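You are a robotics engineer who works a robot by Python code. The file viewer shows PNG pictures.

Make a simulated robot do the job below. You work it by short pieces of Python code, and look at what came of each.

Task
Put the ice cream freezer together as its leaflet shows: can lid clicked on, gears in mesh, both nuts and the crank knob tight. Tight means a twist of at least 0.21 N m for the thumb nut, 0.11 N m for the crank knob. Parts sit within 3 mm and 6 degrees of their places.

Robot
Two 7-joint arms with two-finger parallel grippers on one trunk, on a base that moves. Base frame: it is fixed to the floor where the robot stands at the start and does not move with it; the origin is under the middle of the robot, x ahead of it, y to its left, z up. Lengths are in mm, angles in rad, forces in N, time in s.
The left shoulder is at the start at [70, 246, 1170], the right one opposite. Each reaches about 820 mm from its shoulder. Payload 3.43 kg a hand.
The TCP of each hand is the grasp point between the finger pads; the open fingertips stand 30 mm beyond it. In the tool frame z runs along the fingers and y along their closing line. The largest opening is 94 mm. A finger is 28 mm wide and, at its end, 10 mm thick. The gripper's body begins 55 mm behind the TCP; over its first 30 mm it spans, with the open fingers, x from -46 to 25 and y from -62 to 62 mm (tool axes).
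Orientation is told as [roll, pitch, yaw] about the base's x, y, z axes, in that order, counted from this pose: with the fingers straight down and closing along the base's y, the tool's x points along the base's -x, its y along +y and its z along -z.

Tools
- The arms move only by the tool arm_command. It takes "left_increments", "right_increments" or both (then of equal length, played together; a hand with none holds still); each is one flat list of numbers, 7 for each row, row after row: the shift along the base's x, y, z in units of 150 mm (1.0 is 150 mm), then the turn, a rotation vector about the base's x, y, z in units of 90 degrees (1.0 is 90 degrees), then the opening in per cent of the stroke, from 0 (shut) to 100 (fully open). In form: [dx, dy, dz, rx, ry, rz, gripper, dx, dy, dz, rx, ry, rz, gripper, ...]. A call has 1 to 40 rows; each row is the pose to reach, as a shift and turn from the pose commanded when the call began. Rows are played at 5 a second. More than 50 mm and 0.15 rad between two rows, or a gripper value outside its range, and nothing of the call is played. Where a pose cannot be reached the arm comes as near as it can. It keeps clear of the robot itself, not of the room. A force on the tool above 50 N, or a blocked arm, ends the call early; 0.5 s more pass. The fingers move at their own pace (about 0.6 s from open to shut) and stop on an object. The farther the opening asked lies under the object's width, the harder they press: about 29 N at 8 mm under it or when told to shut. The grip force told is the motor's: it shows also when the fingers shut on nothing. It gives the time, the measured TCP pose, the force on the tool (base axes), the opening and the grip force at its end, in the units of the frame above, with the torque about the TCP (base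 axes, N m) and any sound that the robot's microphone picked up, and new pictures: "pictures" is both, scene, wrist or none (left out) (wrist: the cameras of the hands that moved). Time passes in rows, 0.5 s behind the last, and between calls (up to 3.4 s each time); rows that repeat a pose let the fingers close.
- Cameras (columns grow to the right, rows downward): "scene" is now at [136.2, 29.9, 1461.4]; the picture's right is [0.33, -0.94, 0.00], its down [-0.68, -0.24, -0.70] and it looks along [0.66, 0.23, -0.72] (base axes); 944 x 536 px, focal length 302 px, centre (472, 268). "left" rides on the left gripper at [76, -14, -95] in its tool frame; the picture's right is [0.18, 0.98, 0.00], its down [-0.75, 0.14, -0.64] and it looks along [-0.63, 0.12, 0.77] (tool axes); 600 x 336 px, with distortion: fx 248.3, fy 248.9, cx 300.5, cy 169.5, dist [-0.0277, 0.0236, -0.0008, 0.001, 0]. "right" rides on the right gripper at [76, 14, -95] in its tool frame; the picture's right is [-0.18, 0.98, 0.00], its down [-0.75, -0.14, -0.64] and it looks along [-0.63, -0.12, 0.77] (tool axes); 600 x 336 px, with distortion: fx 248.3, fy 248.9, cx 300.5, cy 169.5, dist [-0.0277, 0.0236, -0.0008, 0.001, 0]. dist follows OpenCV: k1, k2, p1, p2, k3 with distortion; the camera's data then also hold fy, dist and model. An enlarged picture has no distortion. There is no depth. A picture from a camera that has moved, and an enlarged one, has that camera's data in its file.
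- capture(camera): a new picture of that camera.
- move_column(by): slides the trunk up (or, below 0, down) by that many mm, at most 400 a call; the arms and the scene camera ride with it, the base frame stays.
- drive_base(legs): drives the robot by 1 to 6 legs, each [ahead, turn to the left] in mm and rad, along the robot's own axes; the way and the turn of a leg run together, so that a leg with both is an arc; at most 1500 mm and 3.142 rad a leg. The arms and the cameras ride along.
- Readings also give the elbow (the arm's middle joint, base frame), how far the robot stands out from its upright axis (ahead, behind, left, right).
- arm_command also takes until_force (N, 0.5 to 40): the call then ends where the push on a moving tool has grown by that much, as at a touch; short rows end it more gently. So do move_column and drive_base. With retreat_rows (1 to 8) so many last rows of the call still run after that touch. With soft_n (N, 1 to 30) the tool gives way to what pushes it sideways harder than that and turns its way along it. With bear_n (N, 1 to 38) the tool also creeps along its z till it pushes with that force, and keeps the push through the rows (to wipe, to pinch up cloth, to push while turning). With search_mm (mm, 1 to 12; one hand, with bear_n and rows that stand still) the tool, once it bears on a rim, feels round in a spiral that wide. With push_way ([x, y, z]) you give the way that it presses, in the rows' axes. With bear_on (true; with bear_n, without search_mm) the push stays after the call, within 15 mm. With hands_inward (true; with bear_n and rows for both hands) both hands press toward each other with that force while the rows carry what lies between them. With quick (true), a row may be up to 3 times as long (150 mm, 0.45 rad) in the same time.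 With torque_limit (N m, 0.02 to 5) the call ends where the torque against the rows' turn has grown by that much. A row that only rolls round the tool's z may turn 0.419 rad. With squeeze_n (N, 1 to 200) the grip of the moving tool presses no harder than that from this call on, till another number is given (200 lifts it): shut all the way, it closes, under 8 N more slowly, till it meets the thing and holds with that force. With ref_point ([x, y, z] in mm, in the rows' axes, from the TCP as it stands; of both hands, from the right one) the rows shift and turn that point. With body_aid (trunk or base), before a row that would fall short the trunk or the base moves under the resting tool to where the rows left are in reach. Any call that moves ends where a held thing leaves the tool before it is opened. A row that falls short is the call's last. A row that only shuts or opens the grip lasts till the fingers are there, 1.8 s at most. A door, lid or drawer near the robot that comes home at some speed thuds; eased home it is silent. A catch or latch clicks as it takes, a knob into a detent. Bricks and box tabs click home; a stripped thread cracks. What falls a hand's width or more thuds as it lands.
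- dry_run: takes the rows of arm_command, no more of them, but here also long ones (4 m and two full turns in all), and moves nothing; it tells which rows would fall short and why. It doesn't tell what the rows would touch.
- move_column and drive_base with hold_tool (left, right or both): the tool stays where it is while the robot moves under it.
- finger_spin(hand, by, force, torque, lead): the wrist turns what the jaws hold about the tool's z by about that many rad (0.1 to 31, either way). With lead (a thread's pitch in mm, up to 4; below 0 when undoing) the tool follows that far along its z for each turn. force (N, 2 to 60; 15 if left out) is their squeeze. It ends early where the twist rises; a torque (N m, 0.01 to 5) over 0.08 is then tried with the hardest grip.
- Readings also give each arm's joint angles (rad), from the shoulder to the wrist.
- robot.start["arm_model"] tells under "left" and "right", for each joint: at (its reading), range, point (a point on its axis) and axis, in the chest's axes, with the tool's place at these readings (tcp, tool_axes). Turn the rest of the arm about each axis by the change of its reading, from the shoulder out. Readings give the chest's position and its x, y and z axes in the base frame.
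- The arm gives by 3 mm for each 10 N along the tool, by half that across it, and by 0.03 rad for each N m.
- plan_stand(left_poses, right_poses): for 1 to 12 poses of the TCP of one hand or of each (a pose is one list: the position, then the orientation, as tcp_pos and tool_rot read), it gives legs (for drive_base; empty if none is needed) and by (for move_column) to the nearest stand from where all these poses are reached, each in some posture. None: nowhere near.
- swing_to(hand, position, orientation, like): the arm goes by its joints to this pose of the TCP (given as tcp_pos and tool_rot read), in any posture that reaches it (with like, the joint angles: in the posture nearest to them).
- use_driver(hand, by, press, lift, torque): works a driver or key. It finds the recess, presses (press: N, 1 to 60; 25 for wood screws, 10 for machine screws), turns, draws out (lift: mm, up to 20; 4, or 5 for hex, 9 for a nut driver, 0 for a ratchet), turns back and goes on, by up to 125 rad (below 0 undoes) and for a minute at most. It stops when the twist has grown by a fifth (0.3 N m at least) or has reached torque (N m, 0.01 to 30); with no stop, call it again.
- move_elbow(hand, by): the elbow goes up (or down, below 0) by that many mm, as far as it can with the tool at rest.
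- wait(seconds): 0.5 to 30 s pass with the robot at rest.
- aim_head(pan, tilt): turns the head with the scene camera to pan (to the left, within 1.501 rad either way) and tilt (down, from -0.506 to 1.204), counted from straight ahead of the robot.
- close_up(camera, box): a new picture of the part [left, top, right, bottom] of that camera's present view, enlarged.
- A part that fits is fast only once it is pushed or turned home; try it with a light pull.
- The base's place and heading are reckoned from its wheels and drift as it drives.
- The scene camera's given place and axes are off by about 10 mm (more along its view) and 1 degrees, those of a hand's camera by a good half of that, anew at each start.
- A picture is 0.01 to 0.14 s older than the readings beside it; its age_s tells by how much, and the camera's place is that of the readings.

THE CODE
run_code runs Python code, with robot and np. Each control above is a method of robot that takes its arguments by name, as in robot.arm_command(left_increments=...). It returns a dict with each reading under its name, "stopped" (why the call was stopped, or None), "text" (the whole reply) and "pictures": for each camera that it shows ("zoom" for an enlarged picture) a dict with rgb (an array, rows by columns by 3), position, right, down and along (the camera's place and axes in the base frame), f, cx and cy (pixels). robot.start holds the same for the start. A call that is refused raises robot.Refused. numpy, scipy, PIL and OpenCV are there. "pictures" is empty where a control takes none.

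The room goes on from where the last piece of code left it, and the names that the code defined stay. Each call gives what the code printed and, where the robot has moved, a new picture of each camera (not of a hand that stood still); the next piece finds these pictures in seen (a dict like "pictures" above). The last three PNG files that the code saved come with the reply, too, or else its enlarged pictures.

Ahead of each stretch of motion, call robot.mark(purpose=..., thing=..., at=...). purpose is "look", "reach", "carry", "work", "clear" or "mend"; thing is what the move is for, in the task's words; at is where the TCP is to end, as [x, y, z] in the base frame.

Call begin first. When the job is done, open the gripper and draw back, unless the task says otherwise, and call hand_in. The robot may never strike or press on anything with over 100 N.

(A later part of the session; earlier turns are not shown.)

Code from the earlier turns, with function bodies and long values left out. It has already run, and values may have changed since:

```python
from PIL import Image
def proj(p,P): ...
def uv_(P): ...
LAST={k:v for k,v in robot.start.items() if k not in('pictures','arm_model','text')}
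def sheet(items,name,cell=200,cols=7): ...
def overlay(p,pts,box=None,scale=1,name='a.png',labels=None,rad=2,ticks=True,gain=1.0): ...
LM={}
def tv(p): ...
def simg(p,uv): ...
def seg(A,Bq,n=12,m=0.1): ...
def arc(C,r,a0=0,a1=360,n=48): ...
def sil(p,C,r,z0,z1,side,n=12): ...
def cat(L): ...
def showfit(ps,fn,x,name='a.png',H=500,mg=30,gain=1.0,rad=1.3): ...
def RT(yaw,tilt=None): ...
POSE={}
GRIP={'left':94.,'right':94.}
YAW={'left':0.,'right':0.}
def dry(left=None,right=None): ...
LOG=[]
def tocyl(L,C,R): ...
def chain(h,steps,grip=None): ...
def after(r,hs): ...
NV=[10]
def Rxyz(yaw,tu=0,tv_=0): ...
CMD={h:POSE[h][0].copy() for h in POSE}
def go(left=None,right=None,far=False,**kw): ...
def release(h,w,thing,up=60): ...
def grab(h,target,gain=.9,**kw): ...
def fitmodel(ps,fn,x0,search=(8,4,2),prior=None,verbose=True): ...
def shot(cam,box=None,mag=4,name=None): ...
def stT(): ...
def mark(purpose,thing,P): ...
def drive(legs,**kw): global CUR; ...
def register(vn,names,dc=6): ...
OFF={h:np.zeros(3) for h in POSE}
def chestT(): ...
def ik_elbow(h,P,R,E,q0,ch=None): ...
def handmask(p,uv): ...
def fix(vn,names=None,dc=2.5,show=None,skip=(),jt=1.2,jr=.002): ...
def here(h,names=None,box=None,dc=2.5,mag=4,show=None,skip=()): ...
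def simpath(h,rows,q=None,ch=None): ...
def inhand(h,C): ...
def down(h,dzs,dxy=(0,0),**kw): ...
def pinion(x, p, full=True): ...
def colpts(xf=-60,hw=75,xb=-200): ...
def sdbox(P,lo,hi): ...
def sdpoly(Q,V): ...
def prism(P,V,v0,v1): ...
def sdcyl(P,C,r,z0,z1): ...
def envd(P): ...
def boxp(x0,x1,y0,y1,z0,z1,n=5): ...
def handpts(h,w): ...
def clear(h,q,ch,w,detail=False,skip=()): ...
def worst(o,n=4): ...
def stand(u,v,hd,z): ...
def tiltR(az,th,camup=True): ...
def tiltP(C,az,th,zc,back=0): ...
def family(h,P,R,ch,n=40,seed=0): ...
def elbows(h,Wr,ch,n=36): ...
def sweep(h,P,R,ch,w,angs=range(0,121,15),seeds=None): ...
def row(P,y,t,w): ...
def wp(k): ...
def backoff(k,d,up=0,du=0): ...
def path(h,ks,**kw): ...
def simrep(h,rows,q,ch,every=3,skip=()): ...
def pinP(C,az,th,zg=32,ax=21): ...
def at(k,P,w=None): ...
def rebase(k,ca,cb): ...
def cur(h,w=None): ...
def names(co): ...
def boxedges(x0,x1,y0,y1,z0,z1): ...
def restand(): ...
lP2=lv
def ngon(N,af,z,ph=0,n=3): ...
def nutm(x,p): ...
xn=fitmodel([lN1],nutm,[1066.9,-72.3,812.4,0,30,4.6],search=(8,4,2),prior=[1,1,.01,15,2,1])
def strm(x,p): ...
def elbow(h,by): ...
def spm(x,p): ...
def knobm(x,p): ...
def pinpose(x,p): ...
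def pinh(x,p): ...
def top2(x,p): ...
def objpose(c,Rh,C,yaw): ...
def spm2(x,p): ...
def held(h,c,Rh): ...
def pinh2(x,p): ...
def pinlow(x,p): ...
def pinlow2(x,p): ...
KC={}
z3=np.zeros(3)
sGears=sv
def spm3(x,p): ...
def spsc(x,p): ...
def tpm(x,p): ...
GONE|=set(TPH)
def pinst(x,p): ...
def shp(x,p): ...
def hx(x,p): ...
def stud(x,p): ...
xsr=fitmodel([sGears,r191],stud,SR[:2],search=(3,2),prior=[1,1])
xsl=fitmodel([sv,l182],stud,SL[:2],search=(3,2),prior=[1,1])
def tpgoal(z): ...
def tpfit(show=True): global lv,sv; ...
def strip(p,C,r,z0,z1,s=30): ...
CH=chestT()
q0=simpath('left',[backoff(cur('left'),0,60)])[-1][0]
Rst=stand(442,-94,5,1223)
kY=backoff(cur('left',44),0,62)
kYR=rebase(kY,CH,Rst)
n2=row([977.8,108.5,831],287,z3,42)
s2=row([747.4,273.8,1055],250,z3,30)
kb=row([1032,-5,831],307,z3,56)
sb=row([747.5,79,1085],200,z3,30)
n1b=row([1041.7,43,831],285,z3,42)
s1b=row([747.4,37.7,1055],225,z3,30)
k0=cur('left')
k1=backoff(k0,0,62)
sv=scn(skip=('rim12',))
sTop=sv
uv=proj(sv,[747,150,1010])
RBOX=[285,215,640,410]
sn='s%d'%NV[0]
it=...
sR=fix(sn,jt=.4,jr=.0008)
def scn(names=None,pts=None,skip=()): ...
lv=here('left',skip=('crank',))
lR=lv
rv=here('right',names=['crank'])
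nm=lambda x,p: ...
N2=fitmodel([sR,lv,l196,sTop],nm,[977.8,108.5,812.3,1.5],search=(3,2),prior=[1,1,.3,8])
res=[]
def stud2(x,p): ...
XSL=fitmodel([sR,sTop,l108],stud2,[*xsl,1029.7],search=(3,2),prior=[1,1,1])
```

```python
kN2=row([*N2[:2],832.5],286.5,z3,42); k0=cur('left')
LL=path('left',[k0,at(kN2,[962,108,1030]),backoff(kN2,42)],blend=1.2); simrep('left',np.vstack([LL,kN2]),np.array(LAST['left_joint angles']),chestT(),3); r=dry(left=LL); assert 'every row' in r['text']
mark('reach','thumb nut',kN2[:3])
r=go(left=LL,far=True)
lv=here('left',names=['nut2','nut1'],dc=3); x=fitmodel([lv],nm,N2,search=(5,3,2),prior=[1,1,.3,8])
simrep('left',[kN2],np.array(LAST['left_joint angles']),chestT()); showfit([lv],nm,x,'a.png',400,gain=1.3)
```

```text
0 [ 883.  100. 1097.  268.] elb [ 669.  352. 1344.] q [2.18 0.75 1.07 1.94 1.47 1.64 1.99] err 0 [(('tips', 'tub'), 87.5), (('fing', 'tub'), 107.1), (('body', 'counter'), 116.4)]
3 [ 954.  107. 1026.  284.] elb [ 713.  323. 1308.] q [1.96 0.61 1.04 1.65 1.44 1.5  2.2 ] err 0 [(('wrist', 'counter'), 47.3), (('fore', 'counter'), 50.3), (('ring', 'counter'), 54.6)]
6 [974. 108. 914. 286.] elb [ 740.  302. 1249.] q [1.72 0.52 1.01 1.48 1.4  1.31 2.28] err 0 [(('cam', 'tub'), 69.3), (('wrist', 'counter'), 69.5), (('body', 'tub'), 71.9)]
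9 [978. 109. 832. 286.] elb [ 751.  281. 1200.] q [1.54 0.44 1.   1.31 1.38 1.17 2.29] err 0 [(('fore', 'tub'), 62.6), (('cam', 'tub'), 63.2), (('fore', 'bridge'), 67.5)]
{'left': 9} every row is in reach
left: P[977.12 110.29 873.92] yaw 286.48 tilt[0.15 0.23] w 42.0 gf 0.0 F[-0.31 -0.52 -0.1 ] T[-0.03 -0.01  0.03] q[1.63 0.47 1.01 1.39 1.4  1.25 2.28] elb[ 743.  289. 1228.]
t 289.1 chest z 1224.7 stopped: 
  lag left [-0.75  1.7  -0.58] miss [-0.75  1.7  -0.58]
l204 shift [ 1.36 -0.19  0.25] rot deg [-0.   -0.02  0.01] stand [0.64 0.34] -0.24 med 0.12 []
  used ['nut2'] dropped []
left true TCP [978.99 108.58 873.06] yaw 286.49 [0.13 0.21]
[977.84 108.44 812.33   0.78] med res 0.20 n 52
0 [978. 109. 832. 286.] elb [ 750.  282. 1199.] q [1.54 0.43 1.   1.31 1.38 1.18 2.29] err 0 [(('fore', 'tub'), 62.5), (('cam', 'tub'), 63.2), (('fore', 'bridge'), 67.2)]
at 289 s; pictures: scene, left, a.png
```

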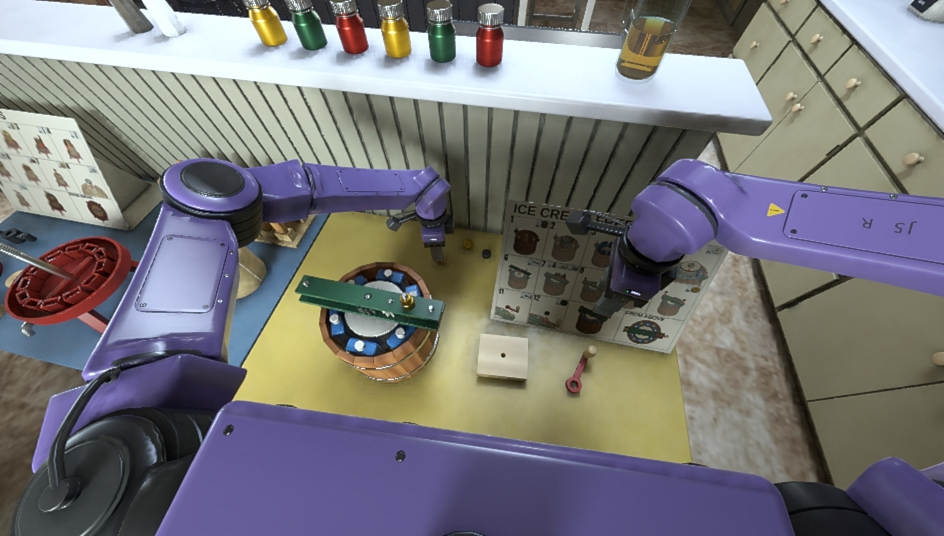

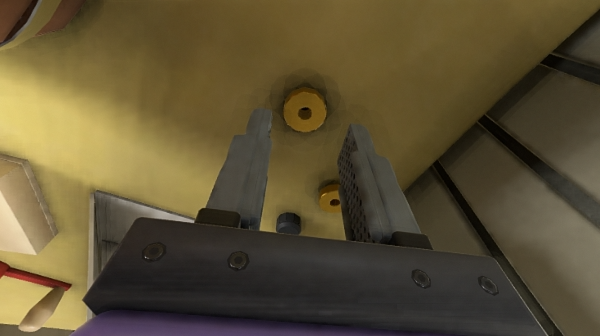

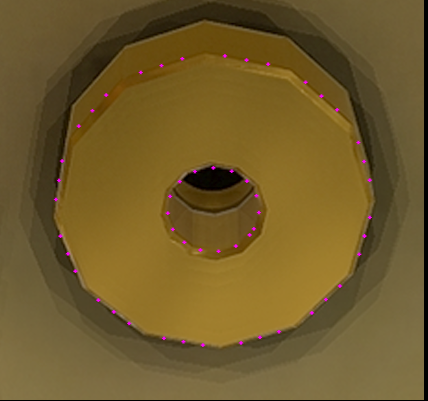

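```python
kN2[3]=286; r=go(left=path('left',[cur('left'),kN2],n=4))
lv=here('left',names=['nut2'],dc=3,box=[200,60,420,240],mag=5); x=fitmodel([lv],nm,N2,search=(8,4,2),prior=[1,1,.1,8])
P,R=POSE['left']; print('nut in hand',inhand('left',x[:3]-[0,0,6]))
tg=np.r_[x[:2]-(R[:,2]*26)[:2],832.5]
r=grab('left',tg,gain=.8)
lv=here('left',names=['nut2'],dc=3,box=[200,60,420,240],mag=5)
def nuth(x,p):
    C=np.array(x[:3]); Rm=Rxyz(*x[3:6]); a0=YAW['left']-x[3]; key=(id(p),'nut')
    if key not in KC: KC[key]=[k for k in range(12) if abs((30*k+15-a0+90)%180-90)<50]
    E=ngon(12,29,-.4,n=4); Eb=ngon(12,29,-13,n=4)
    return tocyl([E[k] for k in KC[key]]+[Eb[k] for k in KC[key] if abs((30*k+15-a0)%360-180)<40]+[arc([0,0,0],4.7,a0-100,a0+100,14),arc([0,0,-.4],4.3,a0+120,a0+240,10)],C,Rm)
KC={}; xN=fitmodel([lv],nuth,[*x,0,0],search=(8,4,2),prior=[1,1,.3,5,.1,.1]); cNu=inhand('left',xN[:3]); RNu=POSE['left'][1].T@Rxyz(xN[3]); print(cNu)
showfit([lv],nuth,xN,'a.png',600,mg=60,gain=1.3)
```

```text
left: P[977.   106.66 832.67] yaw 285.93 tilt[-0.1 -0. ] w 42.0 gf 0.0 F[-0.29 -0.75 -0.2 ] T[-0.03 -0.02  0.  ] q[1.54 0.44 1.   1.32 1.38 1.17 2.29] elb[ 747.  283. 1199.]
t 290.5 chest z 1224.7 stopped: 
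  lag left [-1.61 -0.22 -0.41] miss [-0.87 -1.92  0.17]
l205 shift [ 0.81 -0.11  0.28] rot deg [-0.   -0.01  0.01] stand [0.64 0.34] -0.24 med 0.08 []
  used ['nut2'] dropped []
left true TCP [976.37 106.9  833.04] yaw 285.95 [-0.12 -0.01]
[977.77 108.26 812.36   1.06] med res 0.36 n 49
nut in hand [ 0.98  1.73 26.67]
left: P[977.49 108.2  833.67] yaw 285.88 tilt[-0.13 -0.  ] w 28.3 gf 29.0 F[-0.3   0.33  1.  ] T[-0.01 -0.01  0.01] q[1.54 0.44 1.   1.31 1.38 1.17 2.28] elb[ 748.  285. 1203.]
t 291.7 chest z 1224.7 stopped:  left_mean force: [0.08, 0.33, 0.31] right_mean force: [0.0, 0.29, 0.29]
  lag left [-1.6  -0.05  0.65] miss [0.01 0.17 1.07]
l206 shift [ 0.95  0.61 -0.02] rot deg [ 0.01 -0.01  0.01] stand [0.64 0.34] -0.24 med 0.1 []
  used ['nut2'] dropped []
left true TCP [977.58 108.81 833.47] yaw 285.89 [-0.15 -0.01]
[977.95 108.18 812.38   0.53  -0.01  -0.  ] med res 0.47 n 55
[-0.65  0.19 21.1 ]
at 292 s; pictures: scene, left, a.png
```

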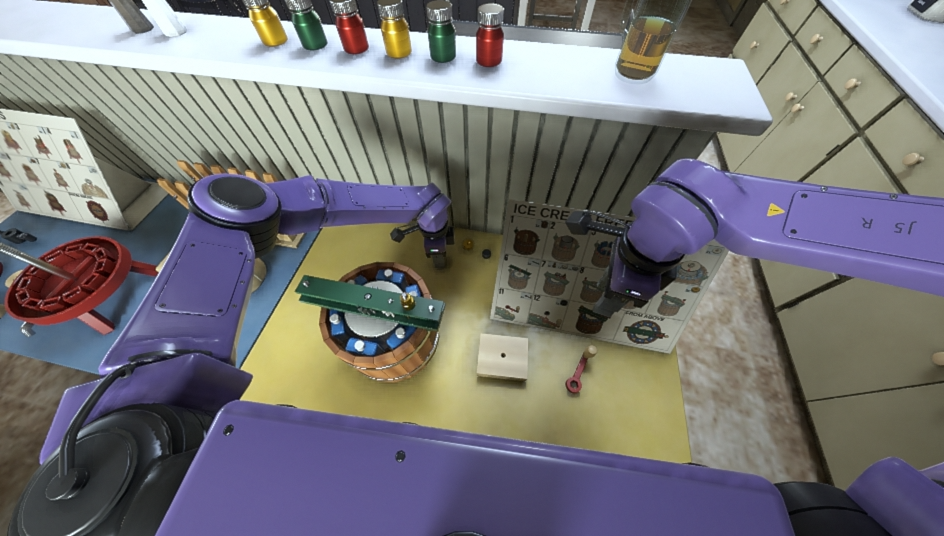

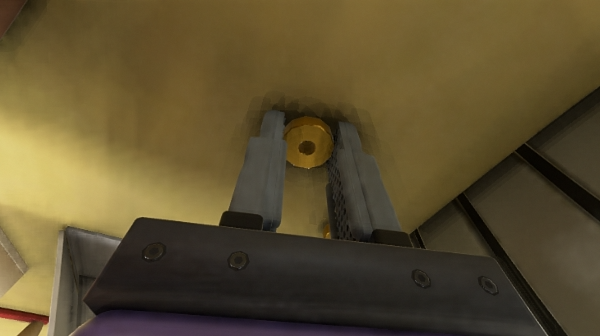

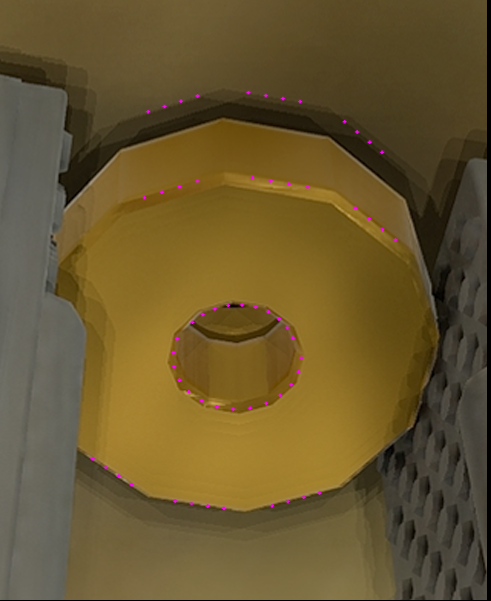

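```python
GONE.add('nut2'); NH=13.4
def goal(h,c,Rh,C,yaw_hand):
    R=RT(yaw_hand); Rw=R@Rh; yw=np.degrees(np.arctan2(Rw[1,0],Rw[0,0])); k=objpose(c,Rh,C,yw); k[3]=yaw_hand+(k[3]-yaw_hand+180)%360-180; return k
kH=goal('left',cNu,RNu,[*XSL[:2],1030+NH+3.5],280); print(kH)
k0=cur('left',0); LL=path('left',[k0,backoff(k0,0,70),at(k0,[925,165,1050]),at(kH,[800,255,1085]),backoff(kH,0,10),kH],blend=.8)
simrep('left',LL,np.array(LAST['left_joint angles']),chestT(),3); r=dry(left=LL); assert 'every row' in r['text']
mark('carry','thumb nut',kH[:3]-[0,0,10])
r=go(left=LL,far=True)
lv=here('left',skip=('crank',),show='c.png'); x0=held('left',cNu,RNu); print(x0)
def nuth(x,p):
    C=np.array(x[:3]); Rm=Rxyz(*x[3:6]); a0=YAW['left']-x[3]; key=(id(p),'nut')
    if key not in KC: KC[key]=[k for k in range(12) if abs((30*k+15-a0+90)%180-90)<50]
    E=ngon(12,29,-.4,n=4); Eb=ngon(12,29,-9,n=4)
    return tocyl([E[k] for k in KC[key] if abs((30*k+15-a0)%360-180)>90]+[Eb[k] for k in KC[key] if abs((30*k+15-a0)%360-180)<40]+[arc([0,0,0],4.7,a0-100,a0+100,14),arc([0,0,-.4],4.3,a0+120,a0+240,10)],C,Rm)
KC={}; xN=fitmodel([lv],nuth,x0,search=(5,3,2),prior=[1,1,.3,3,.1,.1])
sv=scn(); uv=proj(sv,[747,273,1040]); overlay(sv,proj(sv,np.vstack([arc([*XSL[:2],1030],3)[0],arc(xN[:3]-[0,0,9],14.7)[0]])),[uv[0]-150,uv[1]-130,uv[0]+150,uv[1]+130],2.5,'b.png',rad=1)
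overlay(lv,proj(lv,cat(nuth(xN,lv))[0]),[900,300,1550,950],1,'a.png',rad=1)
```

```text
[ 747.13  274.21 1067.99  280.     -0.15    0.01   -0.      0.  ]
0 [978. 109. 848. 286.] elb [ 749.  286. 1208.] q [1.57 0.45 1.01 1.34 1.39 1.2  2.28] err 0 [(('cam', 'tub'), 63.9), (('fore', 'tub'), 73.5), (('body', 'tub'), 75.4)]
3 [960. 127. 951. 286.] elb [ 722.  326. 1270.] q [1.82 0.61 1.01 1.59 1.4  1.36 2.25] err 0 [(('wrist', 'counter'), 55.5), (('fore', 'counter'), 58.5), (('body', 'tub'), 62.7)]
6 [ 914.  173. 1051.  285.] elb [ 657.  377. 1316.] q [2.1  0.86 0.98 1.84 1.4  1.57 2.13] err 0 [(('tips', 'tub'), 65.5), (('fing', 'tub'), 74.8), (('wrist', 'counter'), 87.5)]
9 [ 819.  241. 1079.  281.] elb [ 546.  438. 1284.] q [2.38 1.3  0.84 2.18 1.2  1.83 1.9 ] err 0 [(('tips', 'tub'), 69.5), (('fing', 'tub'), 89.5), (('body', 'bridge'), 100.5)]
12 [ 747.  274. 1068.  280.] elb [ 465.  448. 1200.] q [2.41 1.7  0.88 2.39 0.86 2.16 1.63] err 0 [(('tips', 'tub'), 58.1), (('fing', 'tub'), 78.1), (('body', 'bridge'), 89.0)]
{'left': 13} every row is in reach
left: P[ 745.64  273.81 1069.67] yaw 280.17 tilt[-0.17 -0.12] w 28.3 gf 28.9 F[ 0.26  0.11 -0.9 ] T[-0.02  0.01 -0.01] q[2.53 1.74 0.78 2.4  0.81 2.22 1.6 ] elb[ 460.  445. 1187.]
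t 294.9 chest z 1224.7 stopped: 
  lag left [-1.49 -0.4   1.67] miss [-1.49 -0.4   1.67]
l207 shift [0.83 0.96 0.23] rot deg [-0.03 -0.02 -0.06] stand [0.64 0.34] -0.24 med 0.83 []
  used ['rim10', 'rim11', 'rim12', 'rim13', 'rim14'] dropped []
left true TCP [ 745.32  273.8  1069.56] yaw 280.08 [-0.21 -0.12]
[ 745.67  273.11 1048.46   -5.28   -0.06   -0.13]
[ 745.74  273.02 1048.37   -5.53   -0.06   -0.13] med res 0.57 n 46
s208 shift [ 0.1  -0.12  0.  ] rot deg [ 0.01 -0.02  0.  ] stand [0.64 0.34] -0.24 med 0.73 []
  used ['crank', 'nut1', 'rim1', 'rim2', 'rim3', 'rim4', 'rim5', 'rim6', 'rim7', 'rim10', 'rim11', 'rim12', 'rim13', 'rim14', 'rim15', 'rim16'] dropped []
at 295 s; pictures: scene, left, c.png, b.png, a.png
```

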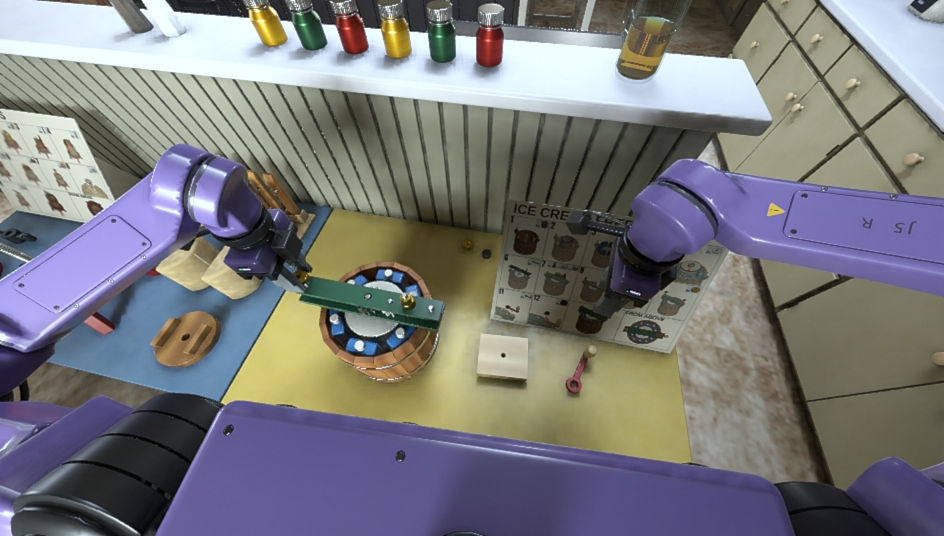

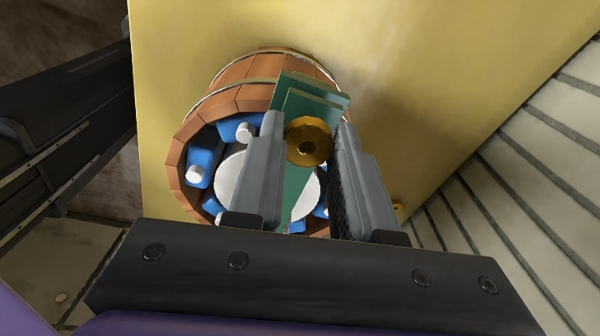

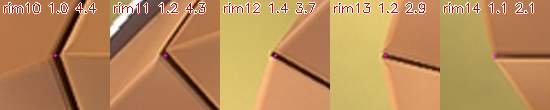

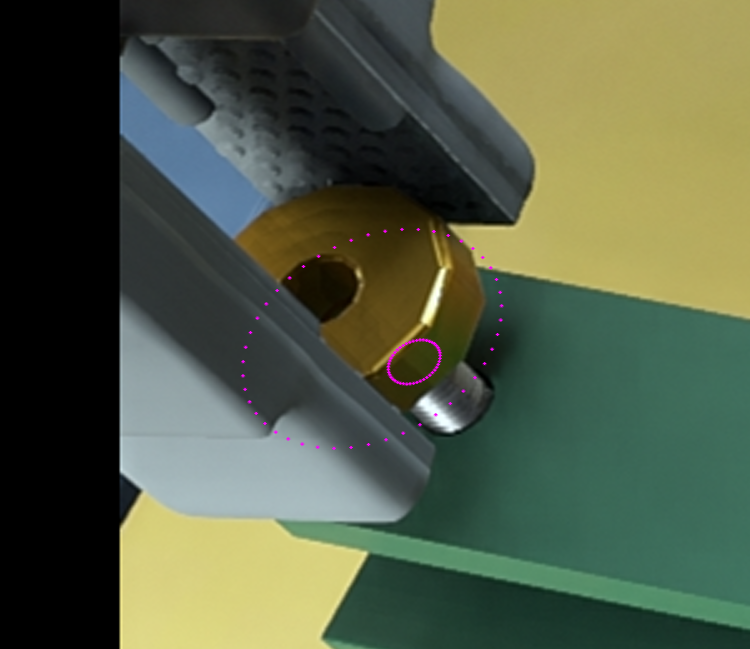

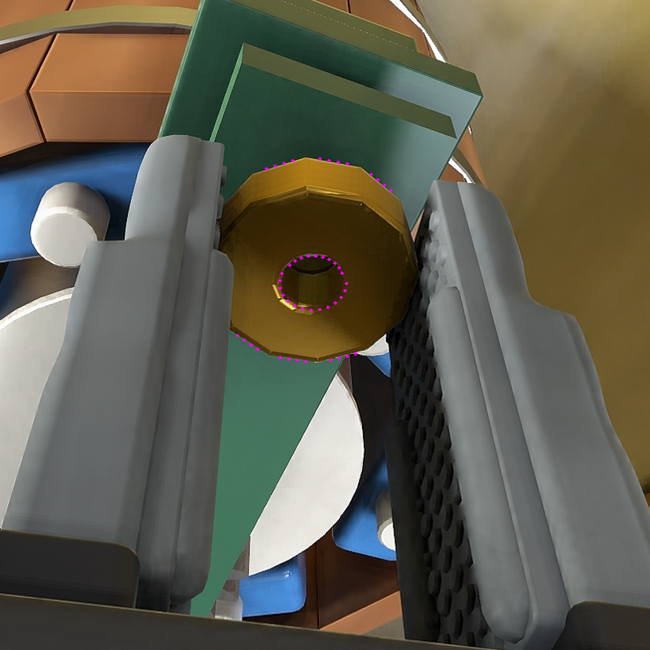

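```python
RBOX=[255,215,640,410]; sv=scn()
def nutb(x,p):
    if p['cam']!='scene': return nuth(x,p)
    C=np.array(x[:3]); Rm=Rxyz(*x[3:6]); E=ngon(12,28.6,0,n=4); Eb=ngon(12,29,-9,n=4); Et=ngon(12,29,-.5,n=4); an=lambda k,a: abs((x[3]+30*k+15-a+180)%360-180)
    return tocyl([E[k] for k in range(12) if an(k,NA[0])<NA[1]]+[Eb[k] for k in range(12) if an(k,NA[0])<NA[1]]+[Et[k] for k in range(12) if an(k,NA[2])<NA[3]]+[arc([0,0,0],4.4,NA[4]-x[3],NA[5]-x[3],16)],C,Rm)
NA=[-90,46,40,46,-130,70]; KC={}
xa=fitmodel([sv],nutb,xN,search=(6,3,2),prior=[2,2,.01,3,.01,.01]); xb=fitmodel([sv,lv],nutb,xN,search=(6,3,2),prior=[2,2,1,3,.01,.01])
def studb(x,p): e=p['position'][:2]-x[:2]; ea=np.degrees(np.arctan2(e[1],e[0])); return [sil(p,x[:2],3.95,1021.3,1024.5,s,5) for s in(-1,1)]
Image.fromarray(np.hstack([showfit([sv],lambda x,p:nutb(x,p)+studb(XSL,p),xN,None,500,gain=1.3),showfit([sv],nutb,xa,None,500,gain=1.3)])).save('a.png')
```

```text
s209 shift [ 0.11 -0.11 -0.02] rot deg [ 0.01 -0.02  0.  ] stand [0.64 0.34] -0.24 med 0.73 []
  used ['crank', 'nut1', 'rim1', 'rim2', 'rim3', 'rim4', 'rim5', 'rim6', 'rim7', 'rim10', 'rim11', 'rim12', 'rim13', 'rim14', 'rim15', 'rim16'] dropped []
[ 746.27  275.56 1048.37   -5.51   -0.06   -0.13] med res 0.39 n 52
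[ 745.68  273.21 1048.71   -5.36   -0.06   -0.13] med res 0.51 n 66
at 295 s; pictures: a.png
```

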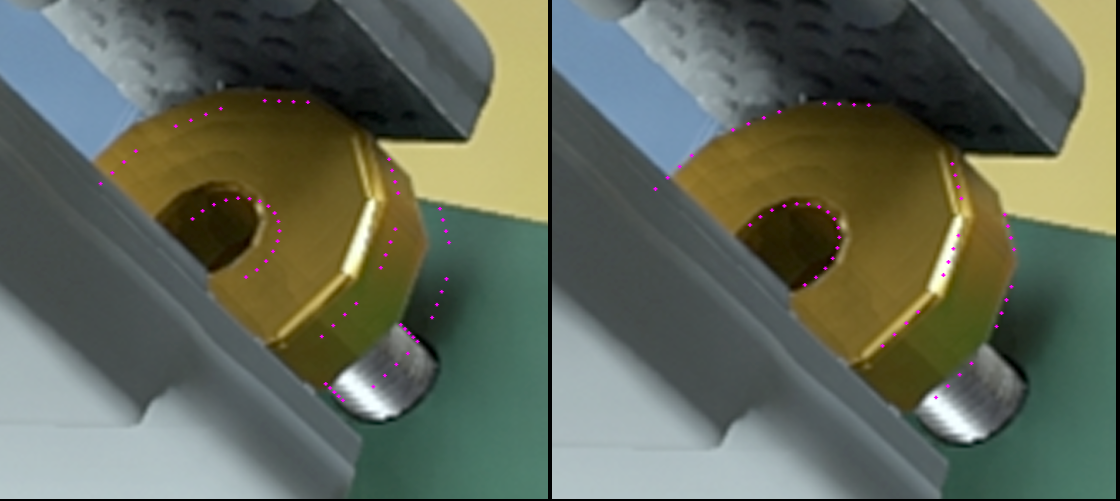

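```python
def rectedges(C,yaw,hw,hl,which):
    E={'far':seg([hw,-hl,0],[hw,hl,0],30,.02),'near':seg([-hw,-hl,0],[-hw,hl,0],30,.02),'L':seg([-hw,hl,0],[hw,hl,0],10),'R':seg([-hw,-hl,0],[hw,-hl,0],10)}
    return tocyl([E[k] for k in which],np.array(C,float),Rxyz(yaw))
def tpall(x,p): return rectedges(x[:3],x[3],x[4],x[5],['far','near','L','R'])
XT=fitmodel([sR,sTop,lR,s199],tpall,[747.7,155.2,1020.4,.2,17.9,133.6],search=(3,2),prior=[1,1,1,.5,.3,1])
def lpall(x,p): return rectedges(x[:3],x[3],x[4],x[5],['far','near','L','R'])
XL=fitmodel([sGears,s184,l182,r191,sv],lambda x,p:rectedges(x[:3],x[3],x[4],x[5],['far','near','L','R'] if p is not sv else ['near']),[747.5,155.4,998.6,.1,25.8,133.6],search=(3,2),prior=[1,1,.5,.5,.3,1])
def handok(p,L):
    out=[]
    for a,t in L:
        uv=np.atleast_2d(proj(p,a)); ok=np.array([not handmask(p,u) for u in uv])&((a-p['position'])@p['along']>30)
        if ok.any(): out.append((a[ok],t[ok]))
    return out
def endm(s):
    L=tocyl([seg([-XT[4],s*XT[5],0],[XT[4],s*XT[5],0],14),seg([-XT[4],s*XT[5],-8],[XT[4],s*XT[5],-8],14)]+[seg([q*XT[4],s*XT[5],0],[q*XT[4],s*(XT[5]-10),0],6) for q in(-1,1)]+[seg([XT[4],s*30,0],[XT[4],s*95,0],12)],XT[:3],Rxyz(XT[3]))
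    return L+tocyl([seg([-XL[4],s*XL[5],0],[XL[4],s*XL[5],0],14)]+[seg([q*XL[4],s*XL[5],0],[q*XL[4],s*(XL[5]-14),0],8) for q in(-1,1)],XL[:3],Rxyz(XL[3]))
EM=endm(1); shiftm=lambda L:(lambda x,p:[(a+x[:3],t) for a,t in L])
d=fitmodel([lv],shiftm(EM),[0,0,0],search=(10,5,3,2),prior=[3,3,3]); print('hand is off by',-d,'-> nut',xN[:3]-d)
showfit([lv],shiftm(EM),d,'a.png',700,gain=1.3)
```

```text
[ 747.66  154.97 1020.7     0.24   17.95  133.85] med res 0.19 n 276
[747.59 155.43 998.62  -0.1   25.75 133.61] med res 0.26 n 237
[-0.35 -0.4  -0.82] med res 0.24 n 81
hand is off by [0.35 0.4  0.82] -> nut [ 746.09  273.41 1049.19]
at 295 s; pictures: a.png
```

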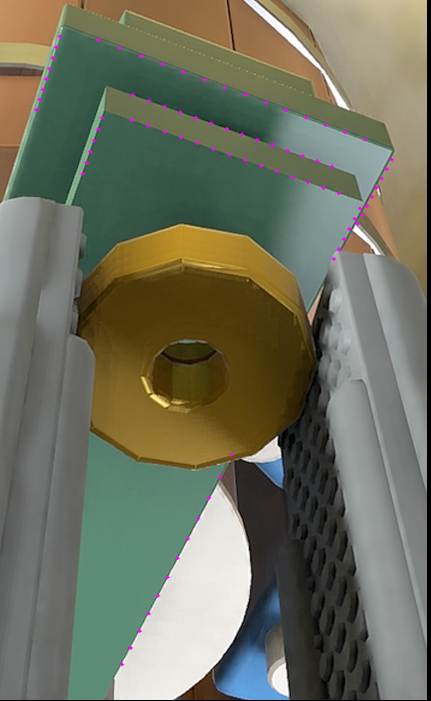

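```python
def nudge(h,d):
    P,R=POSE[h]; POSE[h]=(P+d,R); CMD[h]=CMD[h]+d; OFF[h]=OFF[h]+d
nudge('left',np.array([745.95,273.8,1050.2])-xN[:3]); cNu=inhand('left',[745.95,273.8,1050.2])
r=go(left=chain('left',[([1.3,-.15,-5.3],2)]))
def nutfix(E,XS):
    global lv,sv,KC
    lv=here('left',skip=('crank',)); sv=scn(); KC={}; x0=held('left',cNu,RNu)
    x=fitmodel([lv],nuth,x0,search=(5,3,2),prior=[1,1,.1,3,.05,.05],verbose=False)
    def both_(y,p):   # y: where the hand really is, as a shift
        if p['cam']=='scene': return nutb(np.r_[x[:3]+y,x[3:]],p)
        return [(a-y,t) for a,t in E]
    y=fitmodel([lv,sv],both_,[0,0,0],search=(8,5,3,2),prior=[2,2,2]); nudge('left',y); print('nut top',x[:3]+y,'off stud',x[:2]+y[:2]-XS[:2],'bottom over tip',x[2]+y[2]-NH-XS[2])
    showfit([lv,sv],both_,y,'a.png',500,gain=1.3); return x[:3]+y
c=nutfix(EM,XSL)
```

```text
left: P[ 746.86  276.35 1067.  ] yaw 280.21 tilt[-0.23 -0.33] w 28.3 gf 29.2 F[-0.33 -0.3  -1.6 ] T[-0.01 -0.04  0.  ] q[2.53 1.74 0.76 2.4  0.81 2.2  1.61] elb[ 460.  445. 1187.]
t 295.7 chest z 1224.7 stopped: 
  lag left [-1.47  1.52  2.58] miss [0.03 1.92 0.91]
l210 shift [ 0.6 -0.4  0.2] rot deg [-0.05 -0.02 -0.05] stand [0.64 0.34] -0.24 med 0.95 []
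  used ['rim10', 'rim11', 'rim12', 'rim13', 'rim14'] dropped []
left true TCP [ 746.65  274.76 1065.23] yaw 280.14 [-0.27 -0.38]
s211 shift [ 0.15 -0.11 -0.07] rot deg [ 0.   -0.03 -0.  ] stand [0.64 0.34] -0.24 med 0.7 []
  used ['crank', 'nut1', 'rim1', 'rim2', 'rim3', 'rim4', 'rim5', 'rim6', 'rim7', 'rim10', 'rim11', 'rim12', 'rim13', 'rim14', 'rim15', 'rim16'] dropped []
[0.19 0.34 1.  ] med res 0.45 n 130
nut top [ 747.35  274.31 1045.04] off stud [-0.09  0.76] bottom over tip 1.6132930623216453
at 296 s; pictures: scene, left, a.png
```

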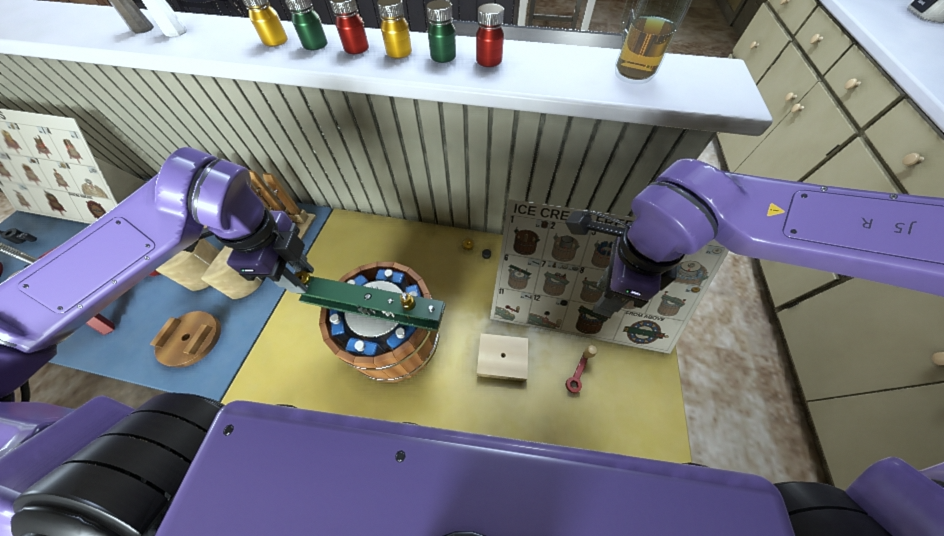

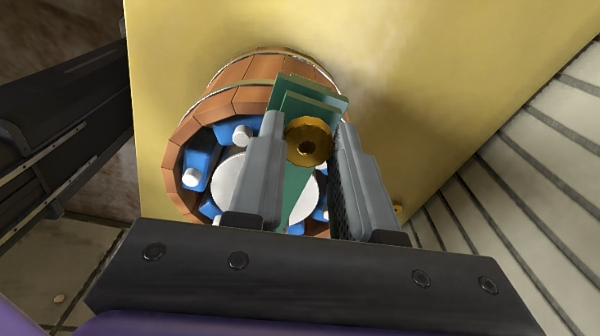

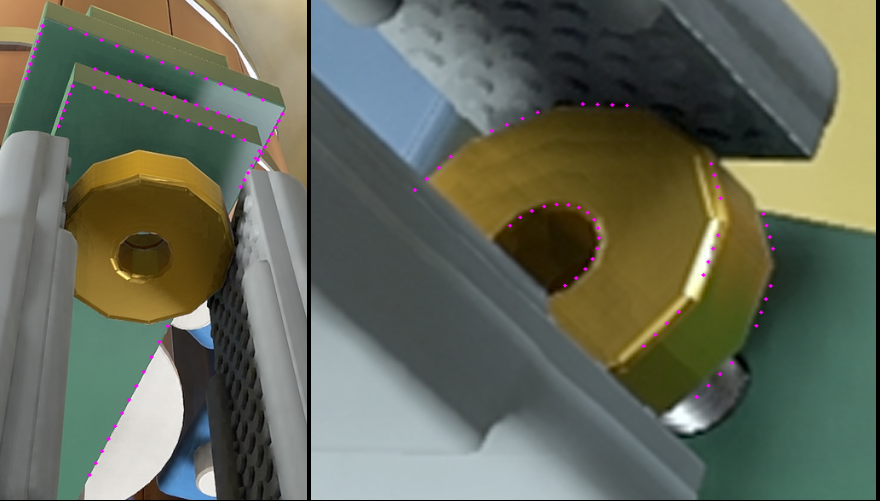

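```python
r=down('left',(0,1,2,3.5,5,7,9,11,13),(0,-.7),until_force=4)
c=nutfix(EM,XSL); print([l for l in LOG[-1].split('\n') if 'allow' in l or 'sound' in l])
```

```text
left: P[ 747.39  273.51 1060.42] yaw 280.22 tilt[-0.21 -0.2 ] w 28.3 gf 29.5 F[ 0.92 -0.68  1.5 ] T[0. 0. 0.] q[2.52 1.74 0.75 2.4  0.81 2.18 1.62] elb[ 461.  446. 1189.]
t 297.4 chest z 1224.7 stopped: stopped in row 6 (left hand): the force on the tool changed by as much as was asked; the commanded pose now li
l212 shift [-0.1   0.57  0.44] rot deg [-0.04  0.   -0.12] stand [0.64 0.34] -0.24 med 1.03 []
  used ['rim10', 'rim11', 'rim12', 'rim13', 'rim14'] dropped []
left true TCP [ 746.72  273.57 1059.62] yaw 280.08 [-0.23 -0.18]
s213 shift [ 0.18 -0.1  -0.09] rot deg [ 0.01 -0.02 -0.01] stand [0.64 0.34] -0.24 med 0.78 []
  used ['crank', 'nut1', 'rim1', 'rim2', 'rim3', 'rim4', 'rim5', 'rim6', 'rim7', 'rim10', 'rim11', 'rim12', 'rim13', 'rim14', 'rim15', 'rim16'] dropped []
[0.27 0.56 1.41] med res 0.25 n 130
nut top [ 747.37  273.37 1039.83] off stud [-0.07 -0.18] bottom over tip -3.597034460006398
["left joints allow a turn about the tool's z of: [4.712, -1.571]"]
at 297 s; pictures: scene, left, a.png
```

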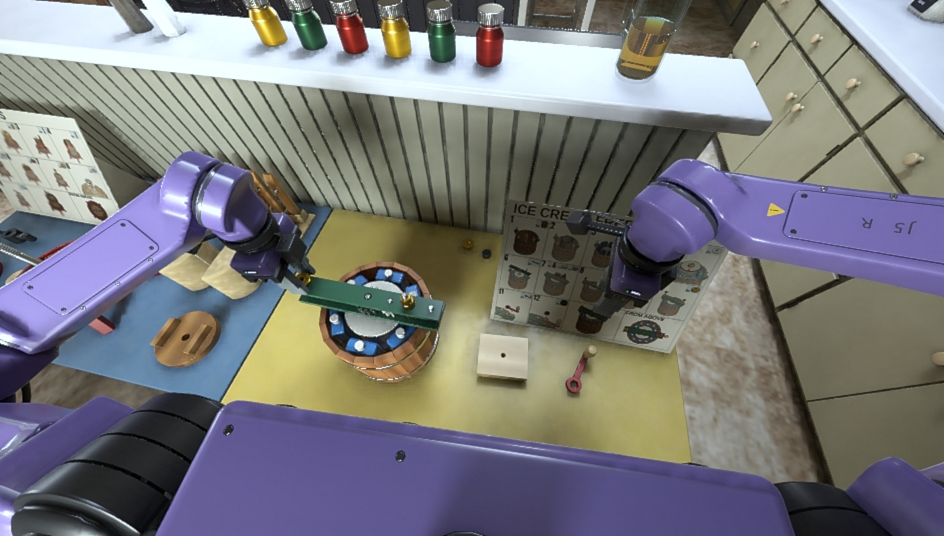

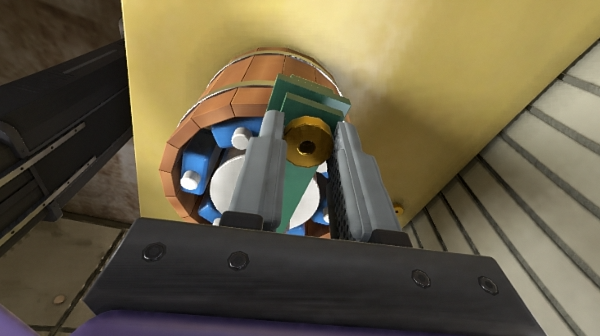

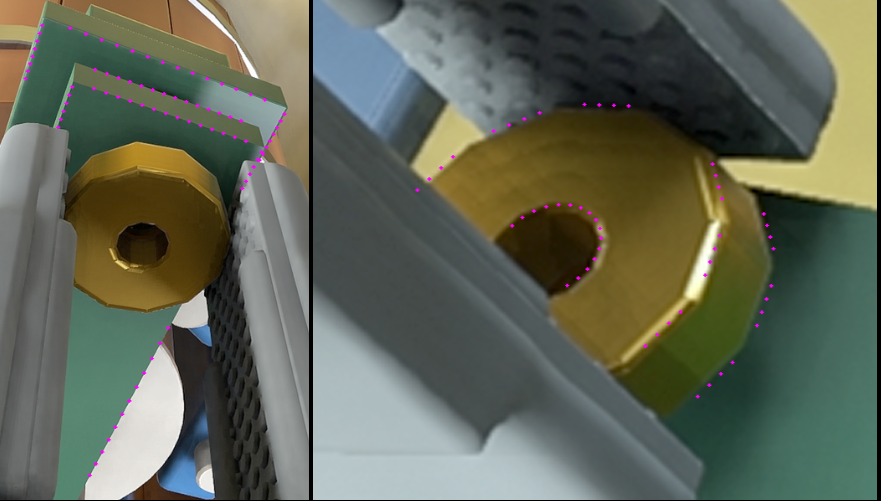

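```python
def spin(h,by,**kw):
    q0=LAST[h+'_joint angles'][6]; y0=YAW[h]; P0=POSE[h][0].copy(); t0=LAST['time_s']
    r=robot.finger_spin(hand=h,by=by,**kw); YAW[h]=y0+np.degrees(r[h+'_joint angles'][6]-q0); after(r,[h]); GRIP[h]=r[h+'_gripper_width']; CMD[h]=POSE[h][0].copy()
    print('yaw change %.1f'%(YAW[h]-y0),'moved',POSE[h][0]-P0,'took %.1f'%(r['time_s']-t0)); print(r['stopped']); return r
mark('work','thumb nut',POSE['left'][0]-[0,0,5.7])
r=spin('left',3.1,lead=1.25,force=15,torque=.3)
print({k:v for k,v in r.items() if k not in('text','pictures') and not k.startswith(('left_','right_'))})
lv=here('left',skip=('crank',)); sv=scn(); uv=proj(sv,[747,273,1040]); overlay(sv,[],[uv[0]-150,uv[1]-130,uv[0]+150,uv[1]+130],2.5,'b.png'); overlay(lv,[],[900,300,1550,950],1,'a.png',gain=1.2)
```

```text
left: P[ 747.21  273.96 1061.48] yaw 102.79 tilt[-0.45  0.03] w 44.4 gf 0.0 F[ 0.15 -0.17  0.9 ] T[-0.02  0.02  0.02] q[ 2.29  1.71  0.97  2.4   0.87  2.11 -1.44] elb[ 457.  445. 1203.]
t 304.7 chest z 1224.7 stopped:  left_mean force: [-0.19, 0.06, -0.2] right_mean force: [0.09, 0.08, -0.05] fingers rolled: 3.107 strokes: 2
yaw change -177.3 moved [ 0.23 -0.18  0.46] took 7.3
None
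{'stopped': None, 'time_s': 304.7, 'trunk travel left (down, up)': [-805.0, 35.0], 'robot x, y, heading': [443.3, 70.2, 0.464], 'stands out': [415.0, 272.0, 607.0, 547.0], 'chest position': [444.0, 72.6, 1224.7], 'chest axes': [[0.894, 0.4481, -0.0001], [-0.4481, 0.894, -0.0001], [0.0001, 0.0001, 1.0]], 'head pan, tilt': [0.12, 1.028], 'fingers rolled': 3.107, 'strokes': 2}
l214 shift [ 0.38  0.62 -0.96] rot deg [ 0.03 -0.03 -0.07] stand [0.64 0.34] -0.24 med 0.63 []
  used ['rim7', 'rim10', 'rim11', 'rim12'] dropped []
left true TCP [ 747.53  273.56 1059.14] yaw 102.70 [-0.41  0.01]
s215 shift [ 0.16 -0.12 -0.06] rot deg [ 0.01 -0.02 -0.01] stand [0.64 0.34] -0.24 med 0.89 []
  used ['crank', 'nut1', 'rim1', 'rim2', 'rim3', 'rim4', 'rim5', 'rim6', 'rim7', 'rim10', 'rim11', 'rim12', 'rim13', 'rim14', 'rim15', 'rim16'] dropped []
at 305 s; pictures: scene, left, b.png, a.png
```

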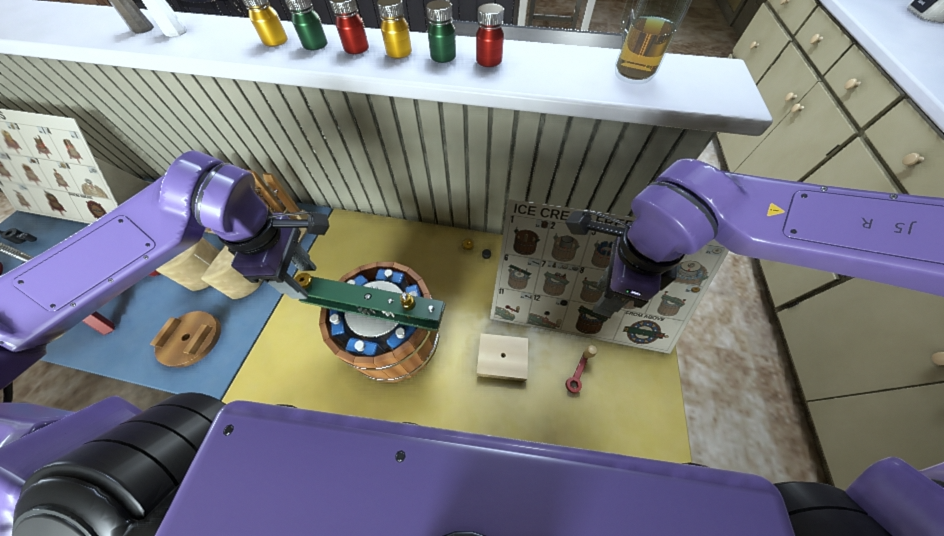

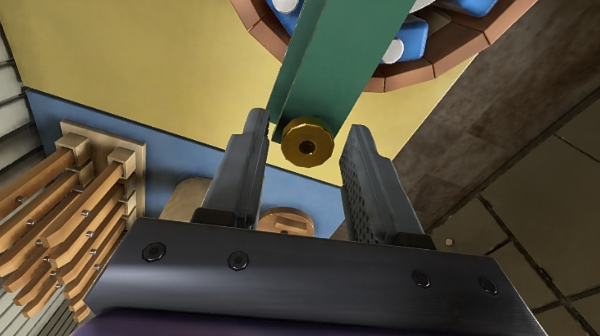

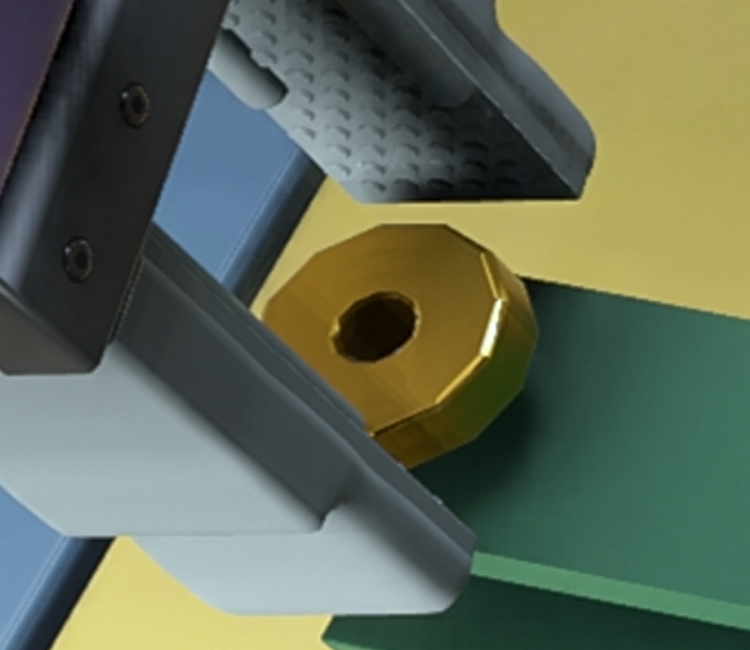

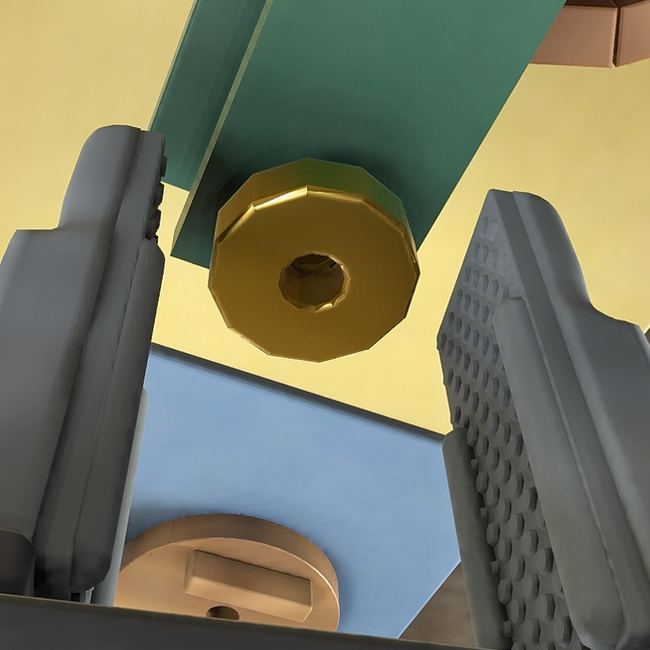

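```python
def nutsc(x,p,XS=None):
    C=np.array([x[2],x[3],x[0]]); Rm=Rxyz(x[1]); e=p['position'][:2]-C[:2]; ea=np.degrees(np.arctan2(e[1],e[0]))
    if p['cam']!='scene': return nuth(np.r_[C,x[1],0,0],p)
    return nutb(np.r_[C,x[1],0,0],p)
def nutz(ps,XS,z0,phs=(0,10,20),show='a.png'):
    global KC
    best=None
    for ph in phs:
        KC={}; x=fitmodel(ps,nutsc,[z0,ph,*XS[:2]],search=(8,5,3,2),prior=[3,10,.15,.15],verbose=False); sc=0
        for p in ps:
            P_,T_=cat(nutsc(x,p)); uv=proj(p,P_); t=proj(p,P_+T_*.1)-uv; t/=np.linalg.norm(t,axis=1,keepdims=True); n=np.c_[-t[:,1],t[:,0]]
            sc+=np.sqrt(np.linalg.norm(np.sqrt(simg(p,uv+n)+4)-np.sqrt(simg(p,uv-n)+4),axis=-1)).mean()
        if best is None or sc>best[0]: best=(sc,x,dict(KC))
    KC=best[2]; print('nut z, phase, centre',best[1])
    if show: showfit(ps,nutsc,best[1],show,450,gain=1.3)
    return best[1]
nutz([s213],XSL,1039.8,show=None); nutz([s215],XSL,1039.3); 
KC={}; x=fitmodel([lv],nuth,[*XSL[:2],1038,-2,0,0],search=(8,5,3,2),prior=[1,1,3,8,.5,.5]); print('in hand',inhand('left',x[:3]))
```

```text
Traceback (most recent call last):
  File "code198", line 9, in nutz
    KC={}; x=fitmodel(ps,nutsc,[z0,ph,*XS[:2]],search=(8,5,3,2),prior=[3,10,.15,.15],verbose=False); sc=0
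             ~~~~~~~~^^^^^^^^^^^^^^^^^^^^^^^^^^^^^^^^^^^^^^^^^^^^^^^^^^^^^^^^^^^^^^^^^^^^^^^^^^^^^^
  File "code50", line 17, in fitmodel
    x=least_squares(f,x).x
      ~~~~~~~~~~~~~^^^^^
  File "code50", line 15, in f
    r=raw(x); r=np.sign(r)*c*np.sqrt(np.log1p((r/c)**2))*.4
  File "code50", line 13, in <lambda>
    c=max(1,sr/4); raw=lambda x: np.concatenate([((proj(p,cat(fn(x,p))[0])-q)*n).sum(1)*w for p,(q,n,w) in zip(ps,data)])
                                                   ~~~~~~~~~~~~~~~~~~~~~~~^~
ValueError: operands could not be broadcast together with shapes (52,2) (60,2)
at 305 s; pictures: none, as the robot has not moved
```

```python
def nutb(x,p):
    if p['cam']!='scene': return nuth(x,p)
    C=np.array(x[:3]); Rm=Rxyz(*x[3:6]); E=ngon(12,28.6,0,n=4); Eb=ngon(12,29,-9,n=4); Et=ngon(12,29,-.5,n=4); an=lambda k,a: abs((x[3]+30*k+15-a+180)%360-180); key=(id(p),'nutb')
    if key not in KC: KC[key]=([k for k in range(12) if an(k,NA[0])<NA[1]],[k for k in range(12) if an(k,NA[2])<NA[3]])
    a,b=KC[key]
    return tocyl([E[k] for k in a]+[Eb[k] for k in a]+[Et[k] for k in b]+[arc([0,0,0],4.4,NA[4]-x[3],NA[5]-x[3],16)],C,Rm)
nutz([s213],XSL,1039.8,show=None); nutz([s215],XSL,1039.3); 
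KC={}; x=fitmodel([lv],nuth,[*XSL[:2],1038,-2,0,0],search=(8,5,3,2),prior=[1,1,3,8,.5,.5]); print('in hand',inhand('left',x[:3]))
```

```text
nut z, phase, centre [1039.57   20.14  747.38  273.58]
nut z, phase, centre [1038.94    2.57  747.4   273.57]
[ 747.07  274.3  1037.34   -2.81   -0.03    0.01] med res 0.39 n 45
in hand [-0.97  0.24 21.79]
at 305 s; pictures: a.png
```

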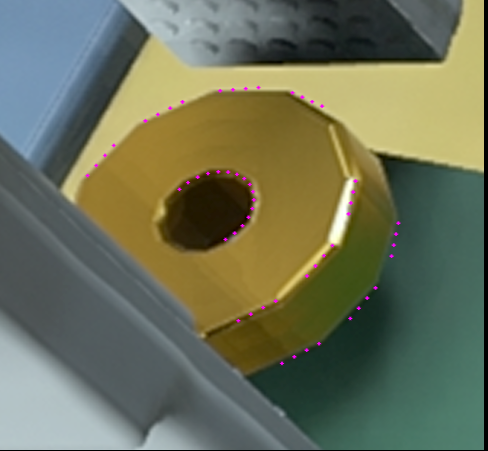

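```python
r=spin('left',30,lead=1.25,force=15,torque=.33)
print(r['text'].split('\n')[-6:])
sv=scn(); x=nutz([sv],XSL,1034.5)
```

```text
left: P[ 747.15  272.98 1054.5 ] yaw 32.78 tilt[-0.4   0.75] w 44.5 gf 0.0 F[ 0.04  0.09 -0.3 ] T[ 0.01 -0.03 -0.01] q[ 2.23  1.7   1.01  2.39  0.89  2.09 -2.65] elb[ 461.  448. 1207.]
t 371.2 chest z 1224.7 stopped:  left_mean force: [-0.25, 0.07, -0.09] right_mean force: [0.16, 0.02, -0.15] fingers rolled: 20.071 strokes: 7
yaw change -69.9 moved [-0.38 -0.58 -4.64] took 66.5
None
['stands out: [415.0, 272.0, 607.0, 547.0]', 'chest position: [444.0, 72.6, 1224.7]', 'chest axes: [[0.894, 0.4481, -0.0001], [-0.4481, 0.894, -0.0001], [0.0001, 0.0001, 1.0]]', 'head pan, tilt: [0.12, 1.028]', 'fingers rolled: 20.071', 'strokes: 7']
s216 shift [ 0.19 -0.13 -0.09] rot deg [ 0.01 -0.02 -0.02] stand [0.64 0.34] -0.24 med 0.83 []
  used ['crank', 'nut1', 'rim1', 'rim2', 'rim3', 'rim4', 'rim5', 'rim6', 'rim7', 'rim10', 'rim11', 'rim12', 'rim13', 'rim14', 'rim15', 'rim16'] dropped []
nut z, phase, centre [1034.88   -0.83  747.38  273.58]
at 371 s; pictures: scene, left, a.png
```

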